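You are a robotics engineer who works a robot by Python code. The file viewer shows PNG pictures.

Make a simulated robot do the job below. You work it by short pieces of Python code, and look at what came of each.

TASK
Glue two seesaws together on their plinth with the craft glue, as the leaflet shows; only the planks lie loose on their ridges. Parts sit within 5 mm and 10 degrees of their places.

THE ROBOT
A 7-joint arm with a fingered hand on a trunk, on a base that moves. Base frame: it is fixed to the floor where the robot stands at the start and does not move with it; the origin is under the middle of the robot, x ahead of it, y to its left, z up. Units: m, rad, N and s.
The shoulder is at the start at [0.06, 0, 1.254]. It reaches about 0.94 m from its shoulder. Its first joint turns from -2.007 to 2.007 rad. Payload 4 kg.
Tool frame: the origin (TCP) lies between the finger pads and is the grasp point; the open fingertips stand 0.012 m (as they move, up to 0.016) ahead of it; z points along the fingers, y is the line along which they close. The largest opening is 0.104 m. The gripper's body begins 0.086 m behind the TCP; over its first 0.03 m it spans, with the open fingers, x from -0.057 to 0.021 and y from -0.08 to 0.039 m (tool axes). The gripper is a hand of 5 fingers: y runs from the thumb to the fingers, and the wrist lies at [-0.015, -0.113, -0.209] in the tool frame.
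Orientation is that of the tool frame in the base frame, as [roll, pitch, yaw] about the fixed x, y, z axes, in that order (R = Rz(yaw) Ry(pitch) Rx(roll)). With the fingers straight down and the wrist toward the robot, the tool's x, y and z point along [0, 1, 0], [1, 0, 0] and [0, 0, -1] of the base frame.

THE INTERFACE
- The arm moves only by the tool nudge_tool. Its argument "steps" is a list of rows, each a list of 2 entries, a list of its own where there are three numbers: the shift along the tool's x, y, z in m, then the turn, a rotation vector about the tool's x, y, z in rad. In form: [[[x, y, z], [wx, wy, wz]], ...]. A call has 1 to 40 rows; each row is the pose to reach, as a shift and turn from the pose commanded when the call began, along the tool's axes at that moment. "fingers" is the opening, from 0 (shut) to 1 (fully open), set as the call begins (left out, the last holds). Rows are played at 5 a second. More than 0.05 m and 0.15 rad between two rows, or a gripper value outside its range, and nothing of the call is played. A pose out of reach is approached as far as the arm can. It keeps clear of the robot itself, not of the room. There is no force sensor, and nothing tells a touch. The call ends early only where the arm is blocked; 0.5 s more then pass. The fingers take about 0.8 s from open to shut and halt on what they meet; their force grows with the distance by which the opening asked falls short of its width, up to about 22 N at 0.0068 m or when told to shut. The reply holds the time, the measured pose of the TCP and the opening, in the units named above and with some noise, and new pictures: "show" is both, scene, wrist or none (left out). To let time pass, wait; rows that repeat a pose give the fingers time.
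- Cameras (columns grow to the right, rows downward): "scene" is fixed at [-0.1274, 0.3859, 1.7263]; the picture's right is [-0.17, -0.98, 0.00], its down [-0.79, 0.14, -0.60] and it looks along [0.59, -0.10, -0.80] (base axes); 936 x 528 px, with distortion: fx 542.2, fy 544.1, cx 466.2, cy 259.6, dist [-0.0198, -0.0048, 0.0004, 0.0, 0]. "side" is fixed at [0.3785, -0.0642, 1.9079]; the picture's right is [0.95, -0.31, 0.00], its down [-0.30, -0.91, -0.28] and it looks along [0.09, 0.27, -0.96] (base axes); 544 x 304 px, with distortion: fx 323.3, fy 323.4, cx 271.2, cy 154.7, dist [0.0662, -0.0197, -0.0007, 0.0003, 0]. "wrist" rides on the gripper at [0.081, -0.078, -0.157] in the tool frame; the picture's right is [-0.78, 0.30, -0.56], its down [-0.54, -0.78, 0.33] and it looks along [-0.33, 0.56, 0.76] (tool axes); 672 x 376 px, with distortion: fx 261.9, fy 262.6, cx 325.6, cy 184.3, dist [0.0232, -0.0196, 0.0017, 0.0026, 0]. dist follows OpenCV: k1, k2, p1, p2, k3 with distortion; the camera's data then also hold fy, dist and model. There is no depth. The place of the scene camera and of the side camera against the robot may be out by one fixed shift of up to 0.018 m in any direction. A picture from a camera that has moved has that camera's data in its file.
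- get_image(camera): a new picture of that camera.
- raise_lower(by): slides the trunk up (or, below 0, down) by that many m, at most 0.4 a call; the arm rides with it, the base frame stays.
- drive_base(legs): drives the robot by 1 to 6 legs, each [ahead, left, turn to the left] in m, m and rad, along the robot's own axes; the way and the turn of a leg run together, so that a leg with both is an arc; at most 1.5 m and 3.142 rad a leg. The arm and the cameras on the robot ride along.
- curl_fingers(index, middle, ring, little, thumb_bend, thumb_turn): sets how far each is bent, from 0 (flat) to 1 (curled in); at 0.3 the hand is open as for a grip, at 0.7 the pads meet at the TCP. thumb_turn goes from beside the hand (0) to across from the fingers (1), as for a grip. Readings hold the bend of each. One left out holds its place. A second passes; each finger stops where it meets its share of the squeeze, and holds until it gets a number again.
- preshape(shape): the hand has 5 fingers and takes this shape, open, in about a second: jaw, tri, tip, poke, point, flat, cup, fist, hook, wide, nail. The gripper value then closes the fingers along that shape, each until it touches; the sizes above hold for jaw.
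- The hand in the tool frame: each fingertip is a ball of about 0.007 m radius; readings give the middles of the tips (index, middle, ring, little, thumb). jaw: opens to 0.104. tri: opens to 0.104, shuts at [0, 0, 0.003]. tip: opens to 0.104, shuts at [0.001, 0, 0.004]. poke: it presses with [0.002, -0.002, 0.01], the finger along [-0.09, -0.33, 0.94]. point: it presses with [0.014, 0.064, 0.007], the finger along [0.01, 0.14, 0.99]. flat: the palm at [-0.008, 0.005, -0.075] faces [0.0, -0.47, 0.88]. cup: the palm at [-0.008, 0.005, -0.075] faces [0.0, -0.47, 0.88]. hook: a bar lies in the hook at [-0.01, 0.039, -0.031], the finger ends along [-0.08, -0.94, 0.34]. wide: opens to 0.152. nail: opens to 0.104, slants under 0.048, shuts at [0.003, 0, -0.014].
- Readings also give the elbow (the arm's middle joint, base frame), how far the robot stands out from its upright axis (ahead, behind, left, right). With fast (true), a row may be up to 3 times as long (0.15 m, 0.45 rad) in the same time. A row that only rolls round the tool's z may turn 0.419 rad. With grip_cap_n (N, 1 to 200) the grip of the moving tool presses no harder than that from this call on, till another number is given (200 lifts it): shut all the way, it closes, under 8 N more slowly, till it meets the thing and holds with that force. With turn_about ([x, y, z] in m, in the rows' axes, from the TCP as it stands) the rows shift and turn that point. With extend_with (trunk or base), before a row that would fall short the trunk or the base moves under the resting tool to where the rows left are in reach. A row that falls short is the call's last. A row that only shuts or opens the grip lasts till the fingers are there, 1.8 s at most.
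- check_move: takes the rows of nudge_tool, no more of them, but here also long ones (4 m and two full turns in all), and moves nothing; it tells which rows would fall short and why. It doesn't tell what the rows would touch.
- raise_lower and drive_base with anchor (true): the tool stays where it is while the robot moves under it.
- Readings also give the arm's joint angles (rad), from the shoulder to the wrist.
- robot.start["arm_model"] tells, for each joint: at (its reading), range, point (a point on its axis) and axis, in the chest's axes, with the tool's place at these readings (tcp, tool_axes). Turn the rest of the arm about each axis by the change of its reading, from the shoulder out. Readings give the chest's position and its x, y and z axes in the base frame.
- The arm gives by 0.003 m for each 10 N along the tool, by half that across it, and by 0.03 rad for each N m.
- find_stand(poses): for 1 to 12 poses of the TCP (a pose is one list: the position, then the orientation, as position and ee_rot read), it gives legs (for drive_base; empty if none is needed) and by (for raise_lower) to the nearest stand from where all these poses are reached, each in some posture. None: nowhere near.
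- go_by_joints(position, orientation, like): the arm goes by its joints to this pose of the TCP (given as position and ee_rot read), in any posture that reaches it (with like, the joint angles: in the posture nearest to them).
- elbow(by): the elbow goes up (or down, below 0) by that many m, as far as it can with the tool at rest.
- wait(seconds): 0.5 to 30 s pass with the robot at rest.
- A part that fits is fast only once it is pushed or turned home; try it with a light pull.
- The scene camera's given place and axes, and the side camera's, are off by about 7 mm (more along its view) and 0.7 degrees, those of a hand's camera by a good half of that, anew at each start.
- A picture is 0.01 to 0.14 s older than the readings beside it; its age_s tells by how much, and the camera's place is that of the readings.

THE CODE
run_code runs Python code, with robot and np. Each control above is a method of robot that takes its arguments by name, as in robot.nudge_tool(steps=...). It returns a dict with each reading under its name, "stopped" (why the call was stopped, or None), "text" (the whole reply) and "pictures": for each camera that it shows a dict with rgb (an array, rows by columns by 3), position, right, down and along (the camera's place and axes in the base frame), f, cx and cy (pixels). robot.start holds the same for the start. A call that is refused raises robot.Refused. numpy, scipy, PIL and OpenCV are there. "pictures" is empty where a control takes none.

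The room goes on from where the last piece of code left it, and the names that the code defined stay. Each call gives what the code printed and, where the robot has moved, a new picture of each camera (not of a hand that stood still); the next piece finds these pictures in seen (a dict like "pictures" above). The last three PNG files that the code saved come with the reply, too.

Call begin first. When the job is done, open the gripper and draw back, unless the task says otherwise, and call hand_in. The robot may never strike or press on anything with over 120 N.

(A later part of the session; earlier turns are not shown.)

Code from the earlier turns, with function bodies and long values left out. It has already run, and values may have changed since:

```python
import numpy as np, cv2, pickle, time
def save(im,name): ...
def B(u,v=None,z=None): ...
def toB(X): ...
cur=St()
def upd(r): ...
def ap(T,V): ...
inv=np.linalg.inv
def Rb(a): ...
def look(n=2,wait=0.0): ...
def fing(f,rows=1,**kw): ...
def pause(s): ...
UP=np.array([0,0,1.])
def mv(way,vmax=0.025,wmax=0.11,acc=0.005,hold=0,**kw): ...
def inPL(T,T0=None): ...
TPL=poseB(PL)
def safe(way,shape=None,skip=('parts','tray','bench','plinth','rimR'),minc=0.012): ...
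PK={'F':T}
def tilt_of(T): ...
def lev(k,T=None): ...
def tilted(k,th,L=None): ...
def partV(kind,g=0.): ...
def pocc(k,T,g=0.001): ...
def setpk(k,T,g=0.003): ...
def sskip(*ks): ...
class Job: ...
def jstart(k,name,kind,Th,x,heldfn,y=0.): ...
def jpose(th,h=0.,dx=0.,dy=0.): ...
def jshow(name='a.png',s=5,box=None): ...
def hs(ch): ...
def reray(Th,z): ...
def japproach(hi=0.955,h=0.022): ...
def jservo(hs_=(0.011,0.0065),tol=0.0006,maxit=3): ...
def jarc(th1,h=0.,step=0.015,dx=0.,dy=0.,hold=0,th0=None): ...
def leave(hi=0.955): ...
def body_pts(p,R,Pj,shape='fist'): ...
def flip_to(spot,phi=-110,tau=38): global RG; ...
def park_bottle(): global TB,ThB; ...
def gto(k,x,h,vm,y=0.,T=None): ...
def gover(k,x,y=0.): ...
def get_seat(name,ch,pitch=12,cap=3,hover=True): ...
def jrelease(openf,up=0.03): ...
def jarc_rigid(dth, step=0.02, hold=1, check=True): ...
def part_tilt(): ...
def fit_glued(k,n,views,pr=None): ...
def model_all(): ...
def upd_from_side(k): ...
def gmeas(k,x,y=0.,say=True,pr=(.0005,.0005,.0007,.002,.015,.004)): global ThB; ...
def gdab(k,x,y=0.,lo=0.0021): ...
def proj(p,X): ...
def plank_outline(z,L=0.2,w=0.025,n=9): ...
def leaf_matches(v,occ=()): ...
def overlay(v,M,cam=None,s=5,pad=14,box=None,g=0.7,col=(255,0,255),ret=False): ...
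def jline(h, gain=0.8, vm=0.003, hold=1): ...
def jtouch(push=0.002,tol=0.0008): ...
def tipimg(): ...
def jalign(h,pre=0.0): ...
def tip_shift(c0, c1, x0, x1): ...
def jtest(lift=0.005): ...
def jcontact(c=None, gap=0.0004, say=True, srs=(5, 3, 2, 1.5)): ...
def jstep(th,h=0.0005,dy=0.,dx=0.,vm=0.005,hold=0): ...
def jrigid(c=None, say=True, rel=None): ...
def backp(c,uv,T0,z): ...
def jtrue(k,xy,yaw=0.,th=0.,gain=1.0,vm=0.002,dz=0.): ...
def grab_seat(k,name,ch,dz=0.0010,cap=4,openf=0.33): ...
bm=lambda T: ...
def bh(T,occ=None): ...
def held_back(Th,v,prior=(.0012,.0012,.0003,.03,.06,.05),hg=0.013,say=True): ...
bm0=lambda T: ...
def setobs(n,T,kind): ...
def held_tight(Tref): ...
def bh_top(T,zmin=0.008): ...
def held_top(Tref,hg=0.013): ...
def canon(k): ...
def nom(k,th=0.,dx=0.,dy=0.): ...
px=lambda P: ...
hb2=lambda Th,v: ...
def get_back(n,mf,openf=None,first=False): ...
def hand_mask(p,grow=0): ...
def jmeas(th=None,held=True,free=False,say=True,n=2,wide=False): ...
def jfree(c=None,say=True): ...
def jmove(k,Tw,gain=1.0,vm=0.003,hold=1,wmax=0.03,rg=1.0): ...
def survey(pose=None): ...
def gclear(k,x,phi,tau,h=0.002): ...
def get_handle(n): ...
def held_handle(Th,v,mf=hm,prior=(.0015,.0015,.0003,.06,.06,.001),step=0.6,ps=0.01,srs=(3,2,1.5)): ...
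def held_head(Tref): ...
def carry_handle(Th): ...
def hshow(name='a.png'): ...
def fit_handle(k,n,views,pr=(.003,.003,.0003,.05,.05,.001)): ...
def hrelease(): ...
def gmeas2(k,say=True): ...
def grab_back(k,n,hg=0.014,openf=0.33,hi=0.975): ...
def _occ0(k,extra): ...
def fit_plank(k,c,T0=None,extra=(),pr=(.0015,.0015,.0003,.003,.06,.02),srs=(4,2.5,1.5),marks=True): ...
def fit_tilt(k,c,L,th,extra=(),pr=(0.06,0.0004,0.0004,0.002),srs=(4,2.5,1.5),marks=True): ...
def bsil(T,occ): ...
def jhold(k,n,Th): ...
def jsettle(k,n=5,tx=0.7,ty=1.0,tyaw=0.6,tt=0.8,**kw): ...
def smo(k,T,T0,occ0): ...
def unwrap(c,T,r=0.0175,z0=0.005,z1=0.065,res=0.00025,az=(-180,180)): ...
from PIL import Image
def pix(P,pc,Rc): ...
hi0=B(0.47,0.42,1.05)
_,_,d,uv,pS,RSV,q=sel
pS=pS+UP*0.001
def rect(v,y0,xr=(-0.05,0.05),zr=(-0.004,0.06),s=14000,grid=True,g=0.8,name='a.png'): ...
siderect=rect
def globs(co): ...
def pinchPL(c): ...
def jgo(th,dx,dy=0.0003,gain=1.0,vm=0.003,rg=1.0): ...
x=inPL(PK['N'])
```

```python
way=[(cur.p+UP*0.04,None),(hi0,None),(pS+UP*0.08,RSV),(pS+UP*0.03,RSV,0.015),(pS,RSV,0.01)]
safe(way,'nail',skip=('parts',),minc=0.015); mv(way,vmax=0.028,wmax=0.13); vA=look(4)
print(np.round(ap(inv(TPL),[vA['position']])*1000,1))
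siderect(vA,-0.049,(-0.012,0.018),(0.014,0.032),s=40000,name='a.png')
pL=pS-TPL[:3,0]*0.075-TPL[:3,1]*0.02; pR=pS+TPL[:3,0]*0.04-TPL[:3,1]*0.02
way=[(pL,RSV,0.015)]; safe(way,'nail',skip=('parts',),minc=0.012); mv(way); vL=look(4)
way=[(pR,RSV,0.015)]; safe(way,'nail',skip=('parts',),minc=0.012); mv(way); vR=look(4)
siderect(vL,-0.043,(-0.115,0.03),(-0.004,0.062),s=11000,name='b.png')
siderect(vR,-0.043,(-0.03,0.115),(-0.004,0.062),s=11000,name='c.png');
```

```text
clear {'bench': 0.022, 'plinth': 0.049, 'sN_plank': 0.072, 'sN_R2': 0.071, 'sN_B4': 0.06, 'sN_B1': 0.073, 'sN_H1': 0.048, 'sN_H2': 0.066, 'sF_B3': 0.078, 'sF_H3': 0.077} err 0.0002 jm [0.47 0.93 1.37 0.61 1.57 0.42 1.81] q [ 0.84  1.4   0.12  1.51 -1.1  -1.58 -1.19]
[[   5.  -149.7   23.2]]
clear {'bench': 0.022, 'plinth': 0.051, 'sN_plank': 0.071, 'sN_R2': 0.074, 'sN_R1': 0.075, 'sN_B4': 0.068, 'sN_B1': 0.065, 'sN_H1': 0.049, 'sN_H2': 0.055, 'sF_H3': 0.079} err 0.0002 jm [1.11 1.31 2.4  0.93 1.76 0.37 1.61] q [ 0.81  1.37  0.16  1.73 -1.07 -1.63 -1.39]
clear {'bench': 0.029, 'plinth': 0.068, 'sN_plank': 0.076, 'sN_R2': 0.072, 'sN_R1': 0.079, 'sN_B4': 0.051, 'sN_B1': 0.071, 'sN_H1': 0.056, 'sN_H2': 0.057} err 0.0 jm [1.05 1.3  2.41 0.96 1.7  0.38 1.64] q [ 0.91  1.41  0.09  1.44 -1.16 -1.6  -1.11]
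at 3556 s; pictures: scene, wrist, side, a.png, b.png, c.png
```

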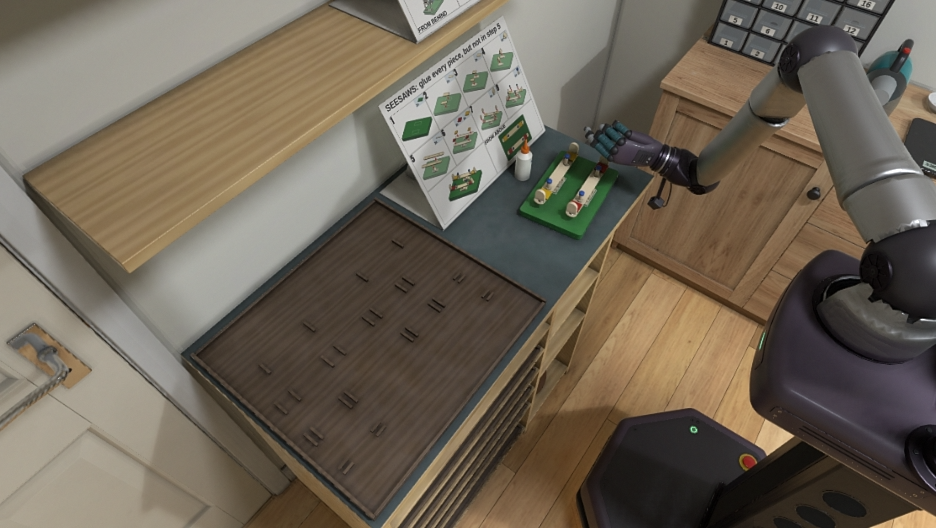

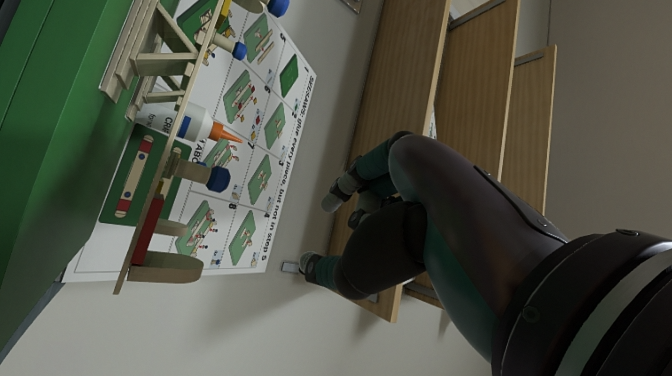

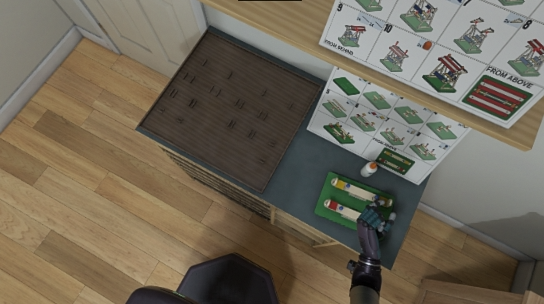

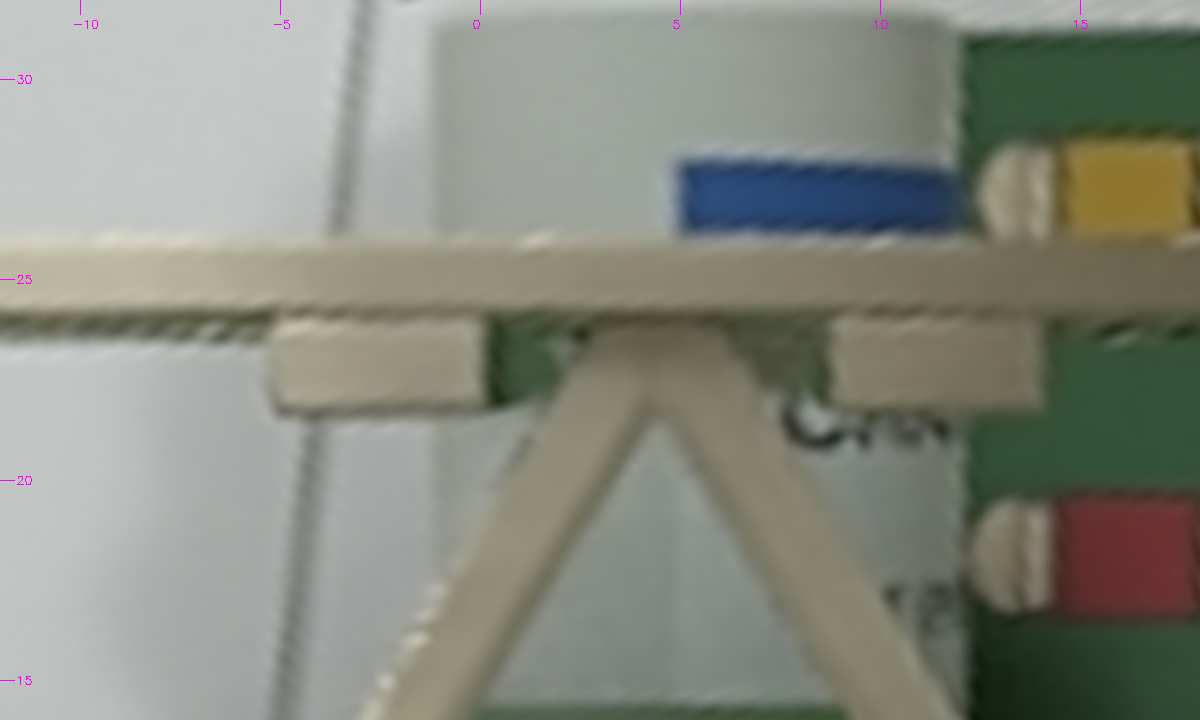

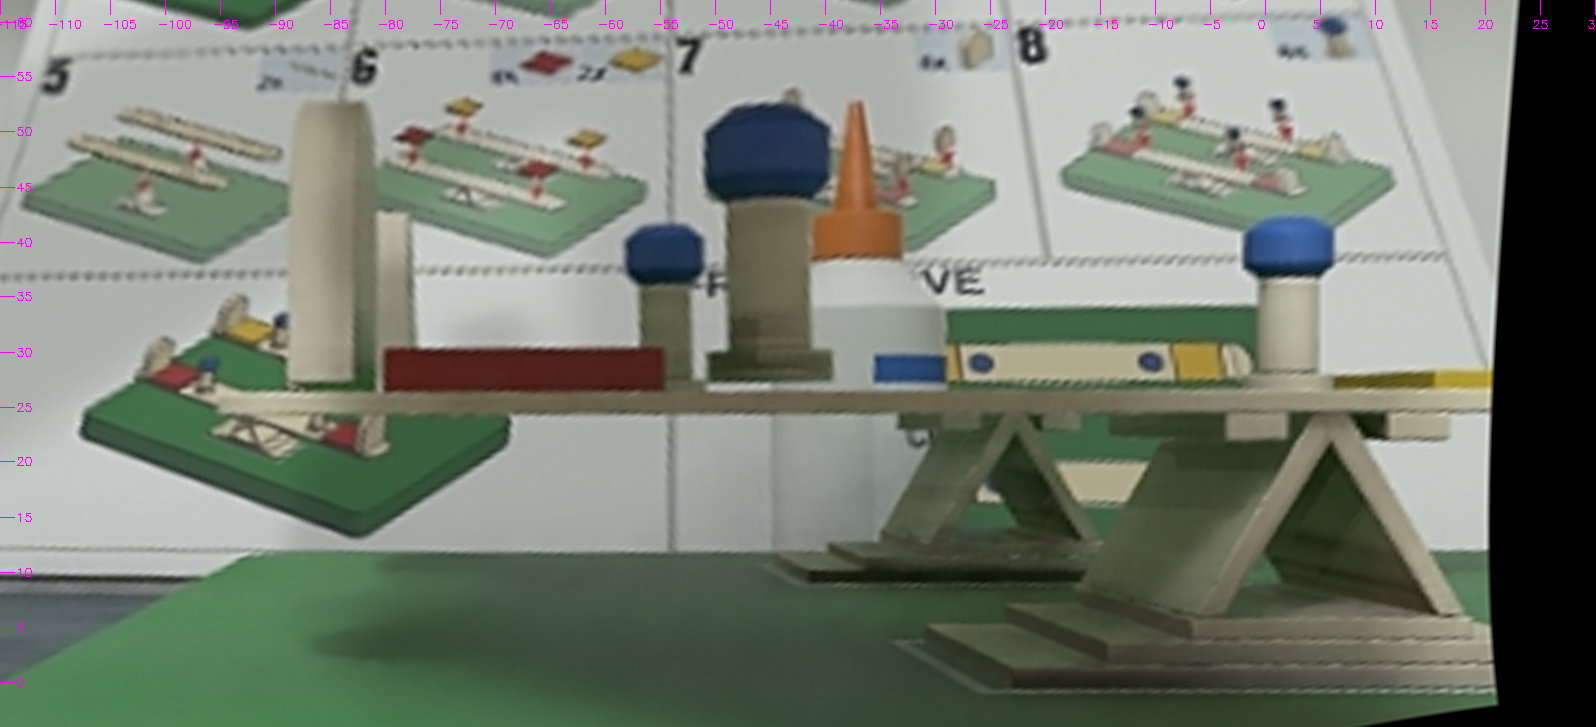

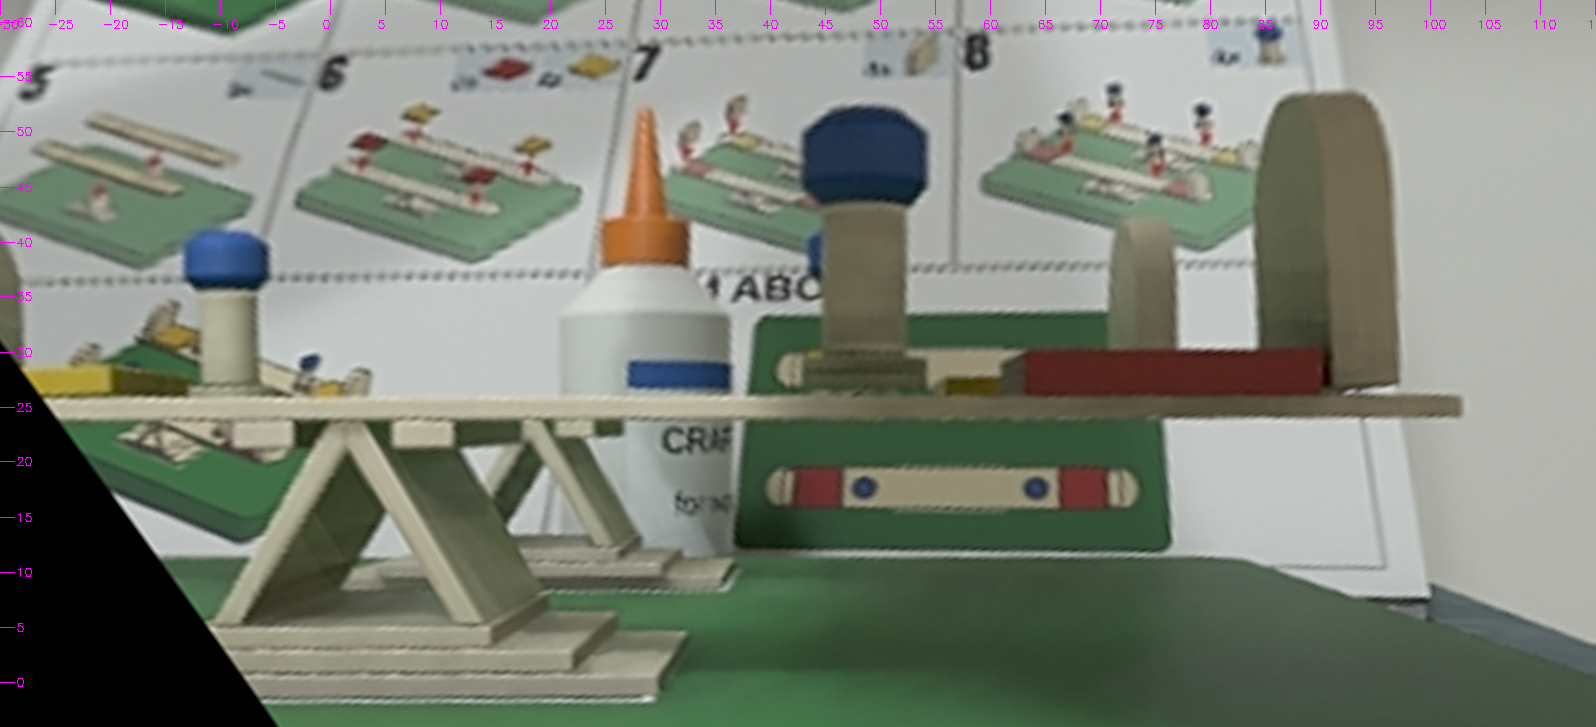

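```python
way=[(cur.p+UP*0.08,None,0.015),(hi0,Rb(96.4)),(B(0.50,0.46,1.03),Rb(96.4))]
safe(way,'nail',skip=('parts',),minc=0.012); mv(way,vmax=0.028,wmax=0.13)
upd(robot.wait(seconds=30))
c=survey()
save(overlay(c,model_all(),s=4,box=(0,100,340,376)),'a.png')
way=[(cur.p+UP*0.10,None),(B(0.45,0.30,1.10),Rb(96.4))]
safe(way,'nail',skip=('parts',),minc=0.02); mv(way,vmax=0.028)
upd(robot.preshape(shape='jaw')); fing(1.0,grip_cap_n=200)
upd(robot.wait(seconds=30)); print(cur.w,toB(cur.p))
r=robot.get_image(camera='scene'); im=r['pictures']['scene']['rgb']
Image.fromarray(im[90:270,460:680]).resize((1320,1080),Image.LANCZOS).save('b.png')
```

```text
clear {'bench': 0.039, 'plinth': 0.072, 'sN_B4': 0.063, 'sN_H1': 0.071} err 0.0001 jm [0.96 0.87 2.14 0.63 0.69 0.41 1.43] q [ 0.7   0.7   0.09  1.68 -2.18 -0.45  1.57]
clear {'bottle': 0.065, 'sN_R2': 0.079, 'sN_B4': 0.062, 'sN_H1': 0.06, 'sF_plank': 0.078, 'sF_Y2': 0.074, 'sF_B3': 0.056, 'sF_H3': 0.053} err 0.0 jm [1.26 1.01 2.48 0.98 0.65 1.53 1.35] q [ 0.63  1.02  0.03  1.31 -2.21 -0.48  1.65]
fix [-1.2  0.7  0.3]
N [1.9, -36.8, 26.6, -0.8, -0.1, 0.6] 187 0.77
F [0.2, 38.5, 26.5, -1.2, 0.0, -1.2] 121 0.97
clear {} err 0.0 jm [1.12 0.53 2.48 0.48 0.55 1.37 1.14] q [ 0.83  0.21  0.03  2.18 -2.1  -0.57  1.39]
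0.1028 [0.4518 0.2991 1.0966]
at 3632 s; pictures: scene, wrist, side, a.png, b.png
```

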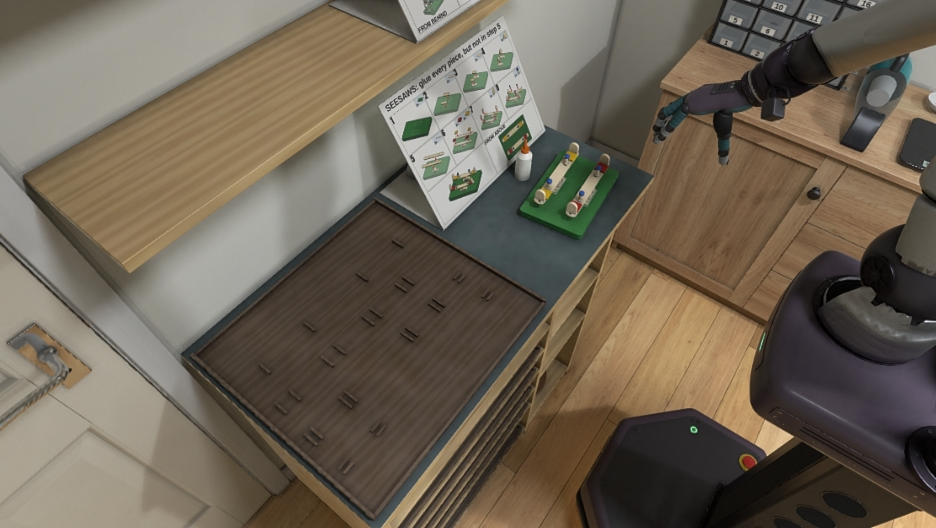

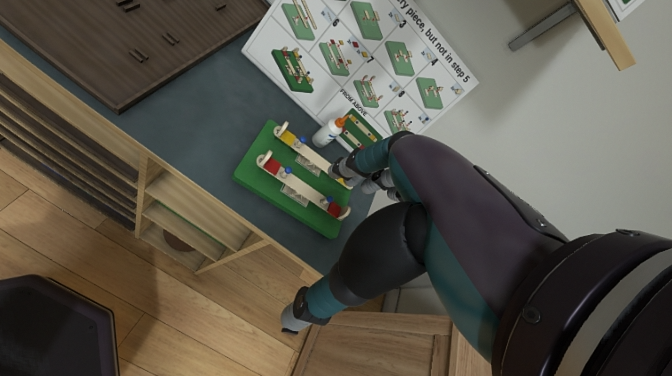

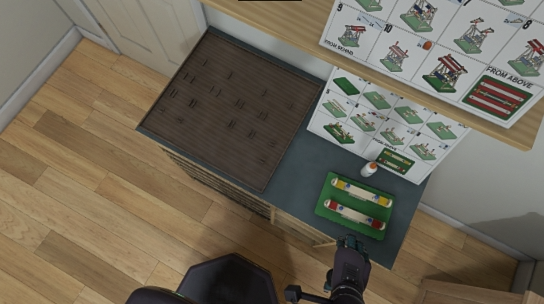

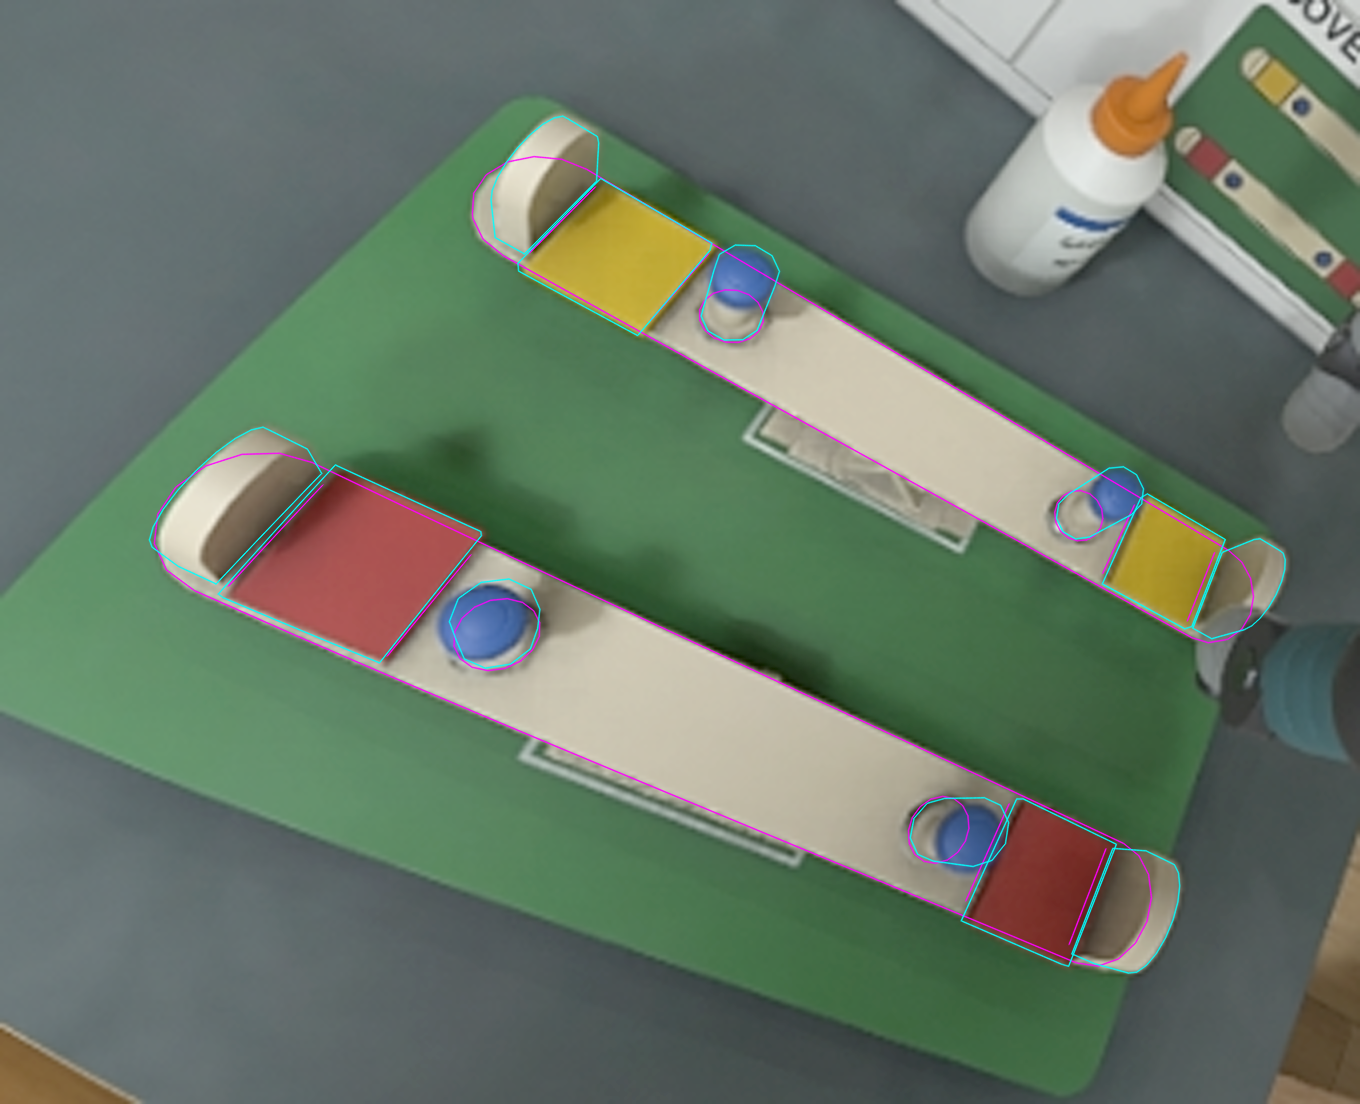

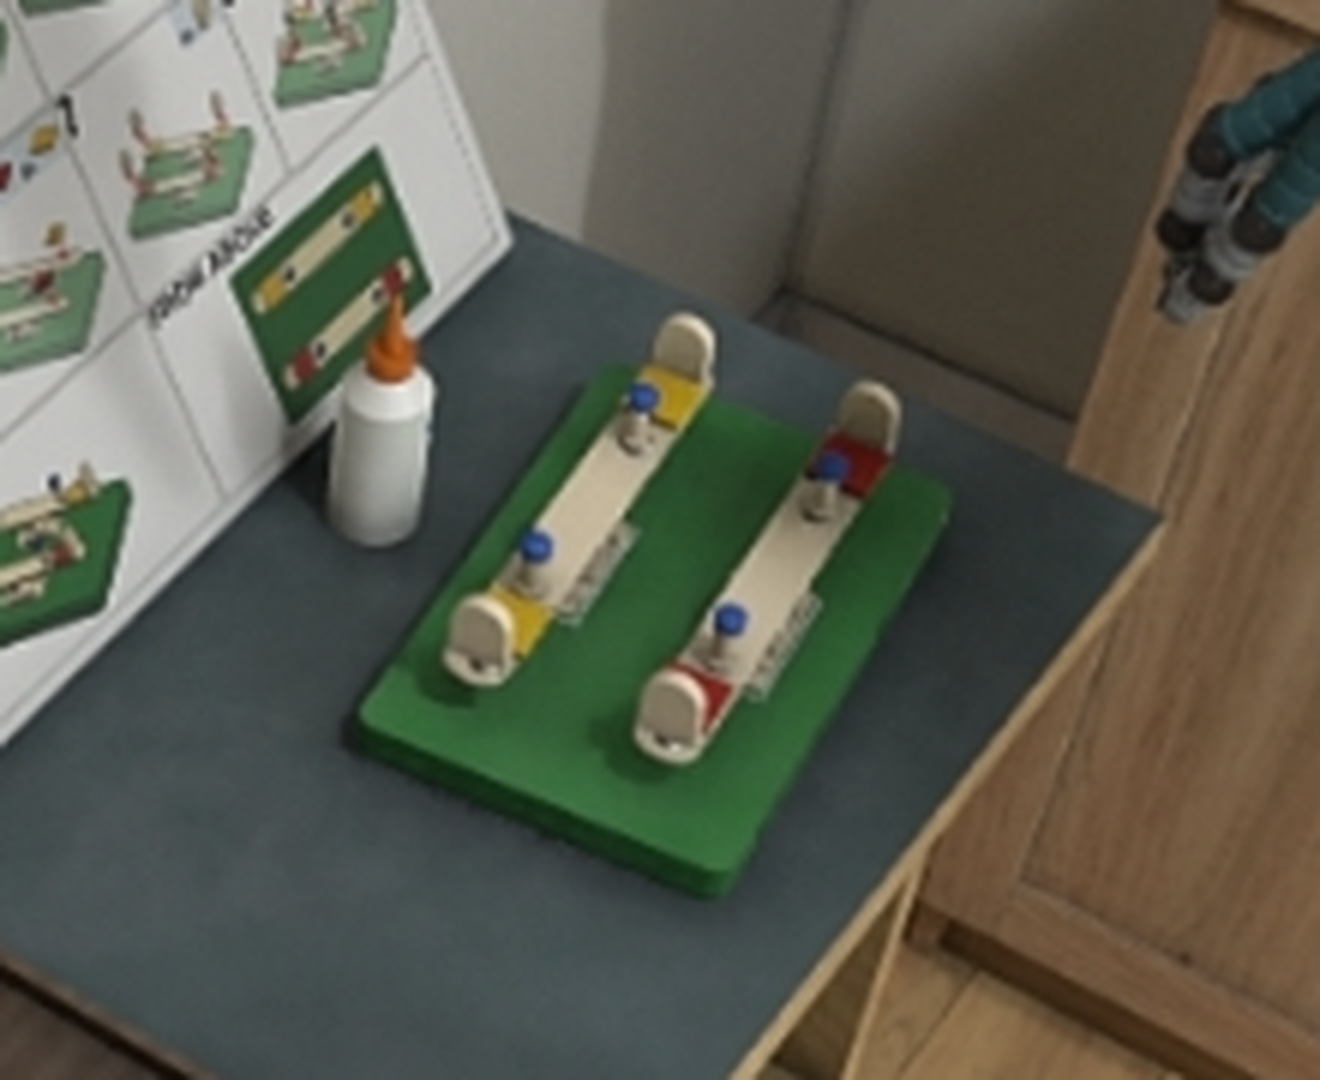

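Request:
hand_in()

```text
Handed in.
```

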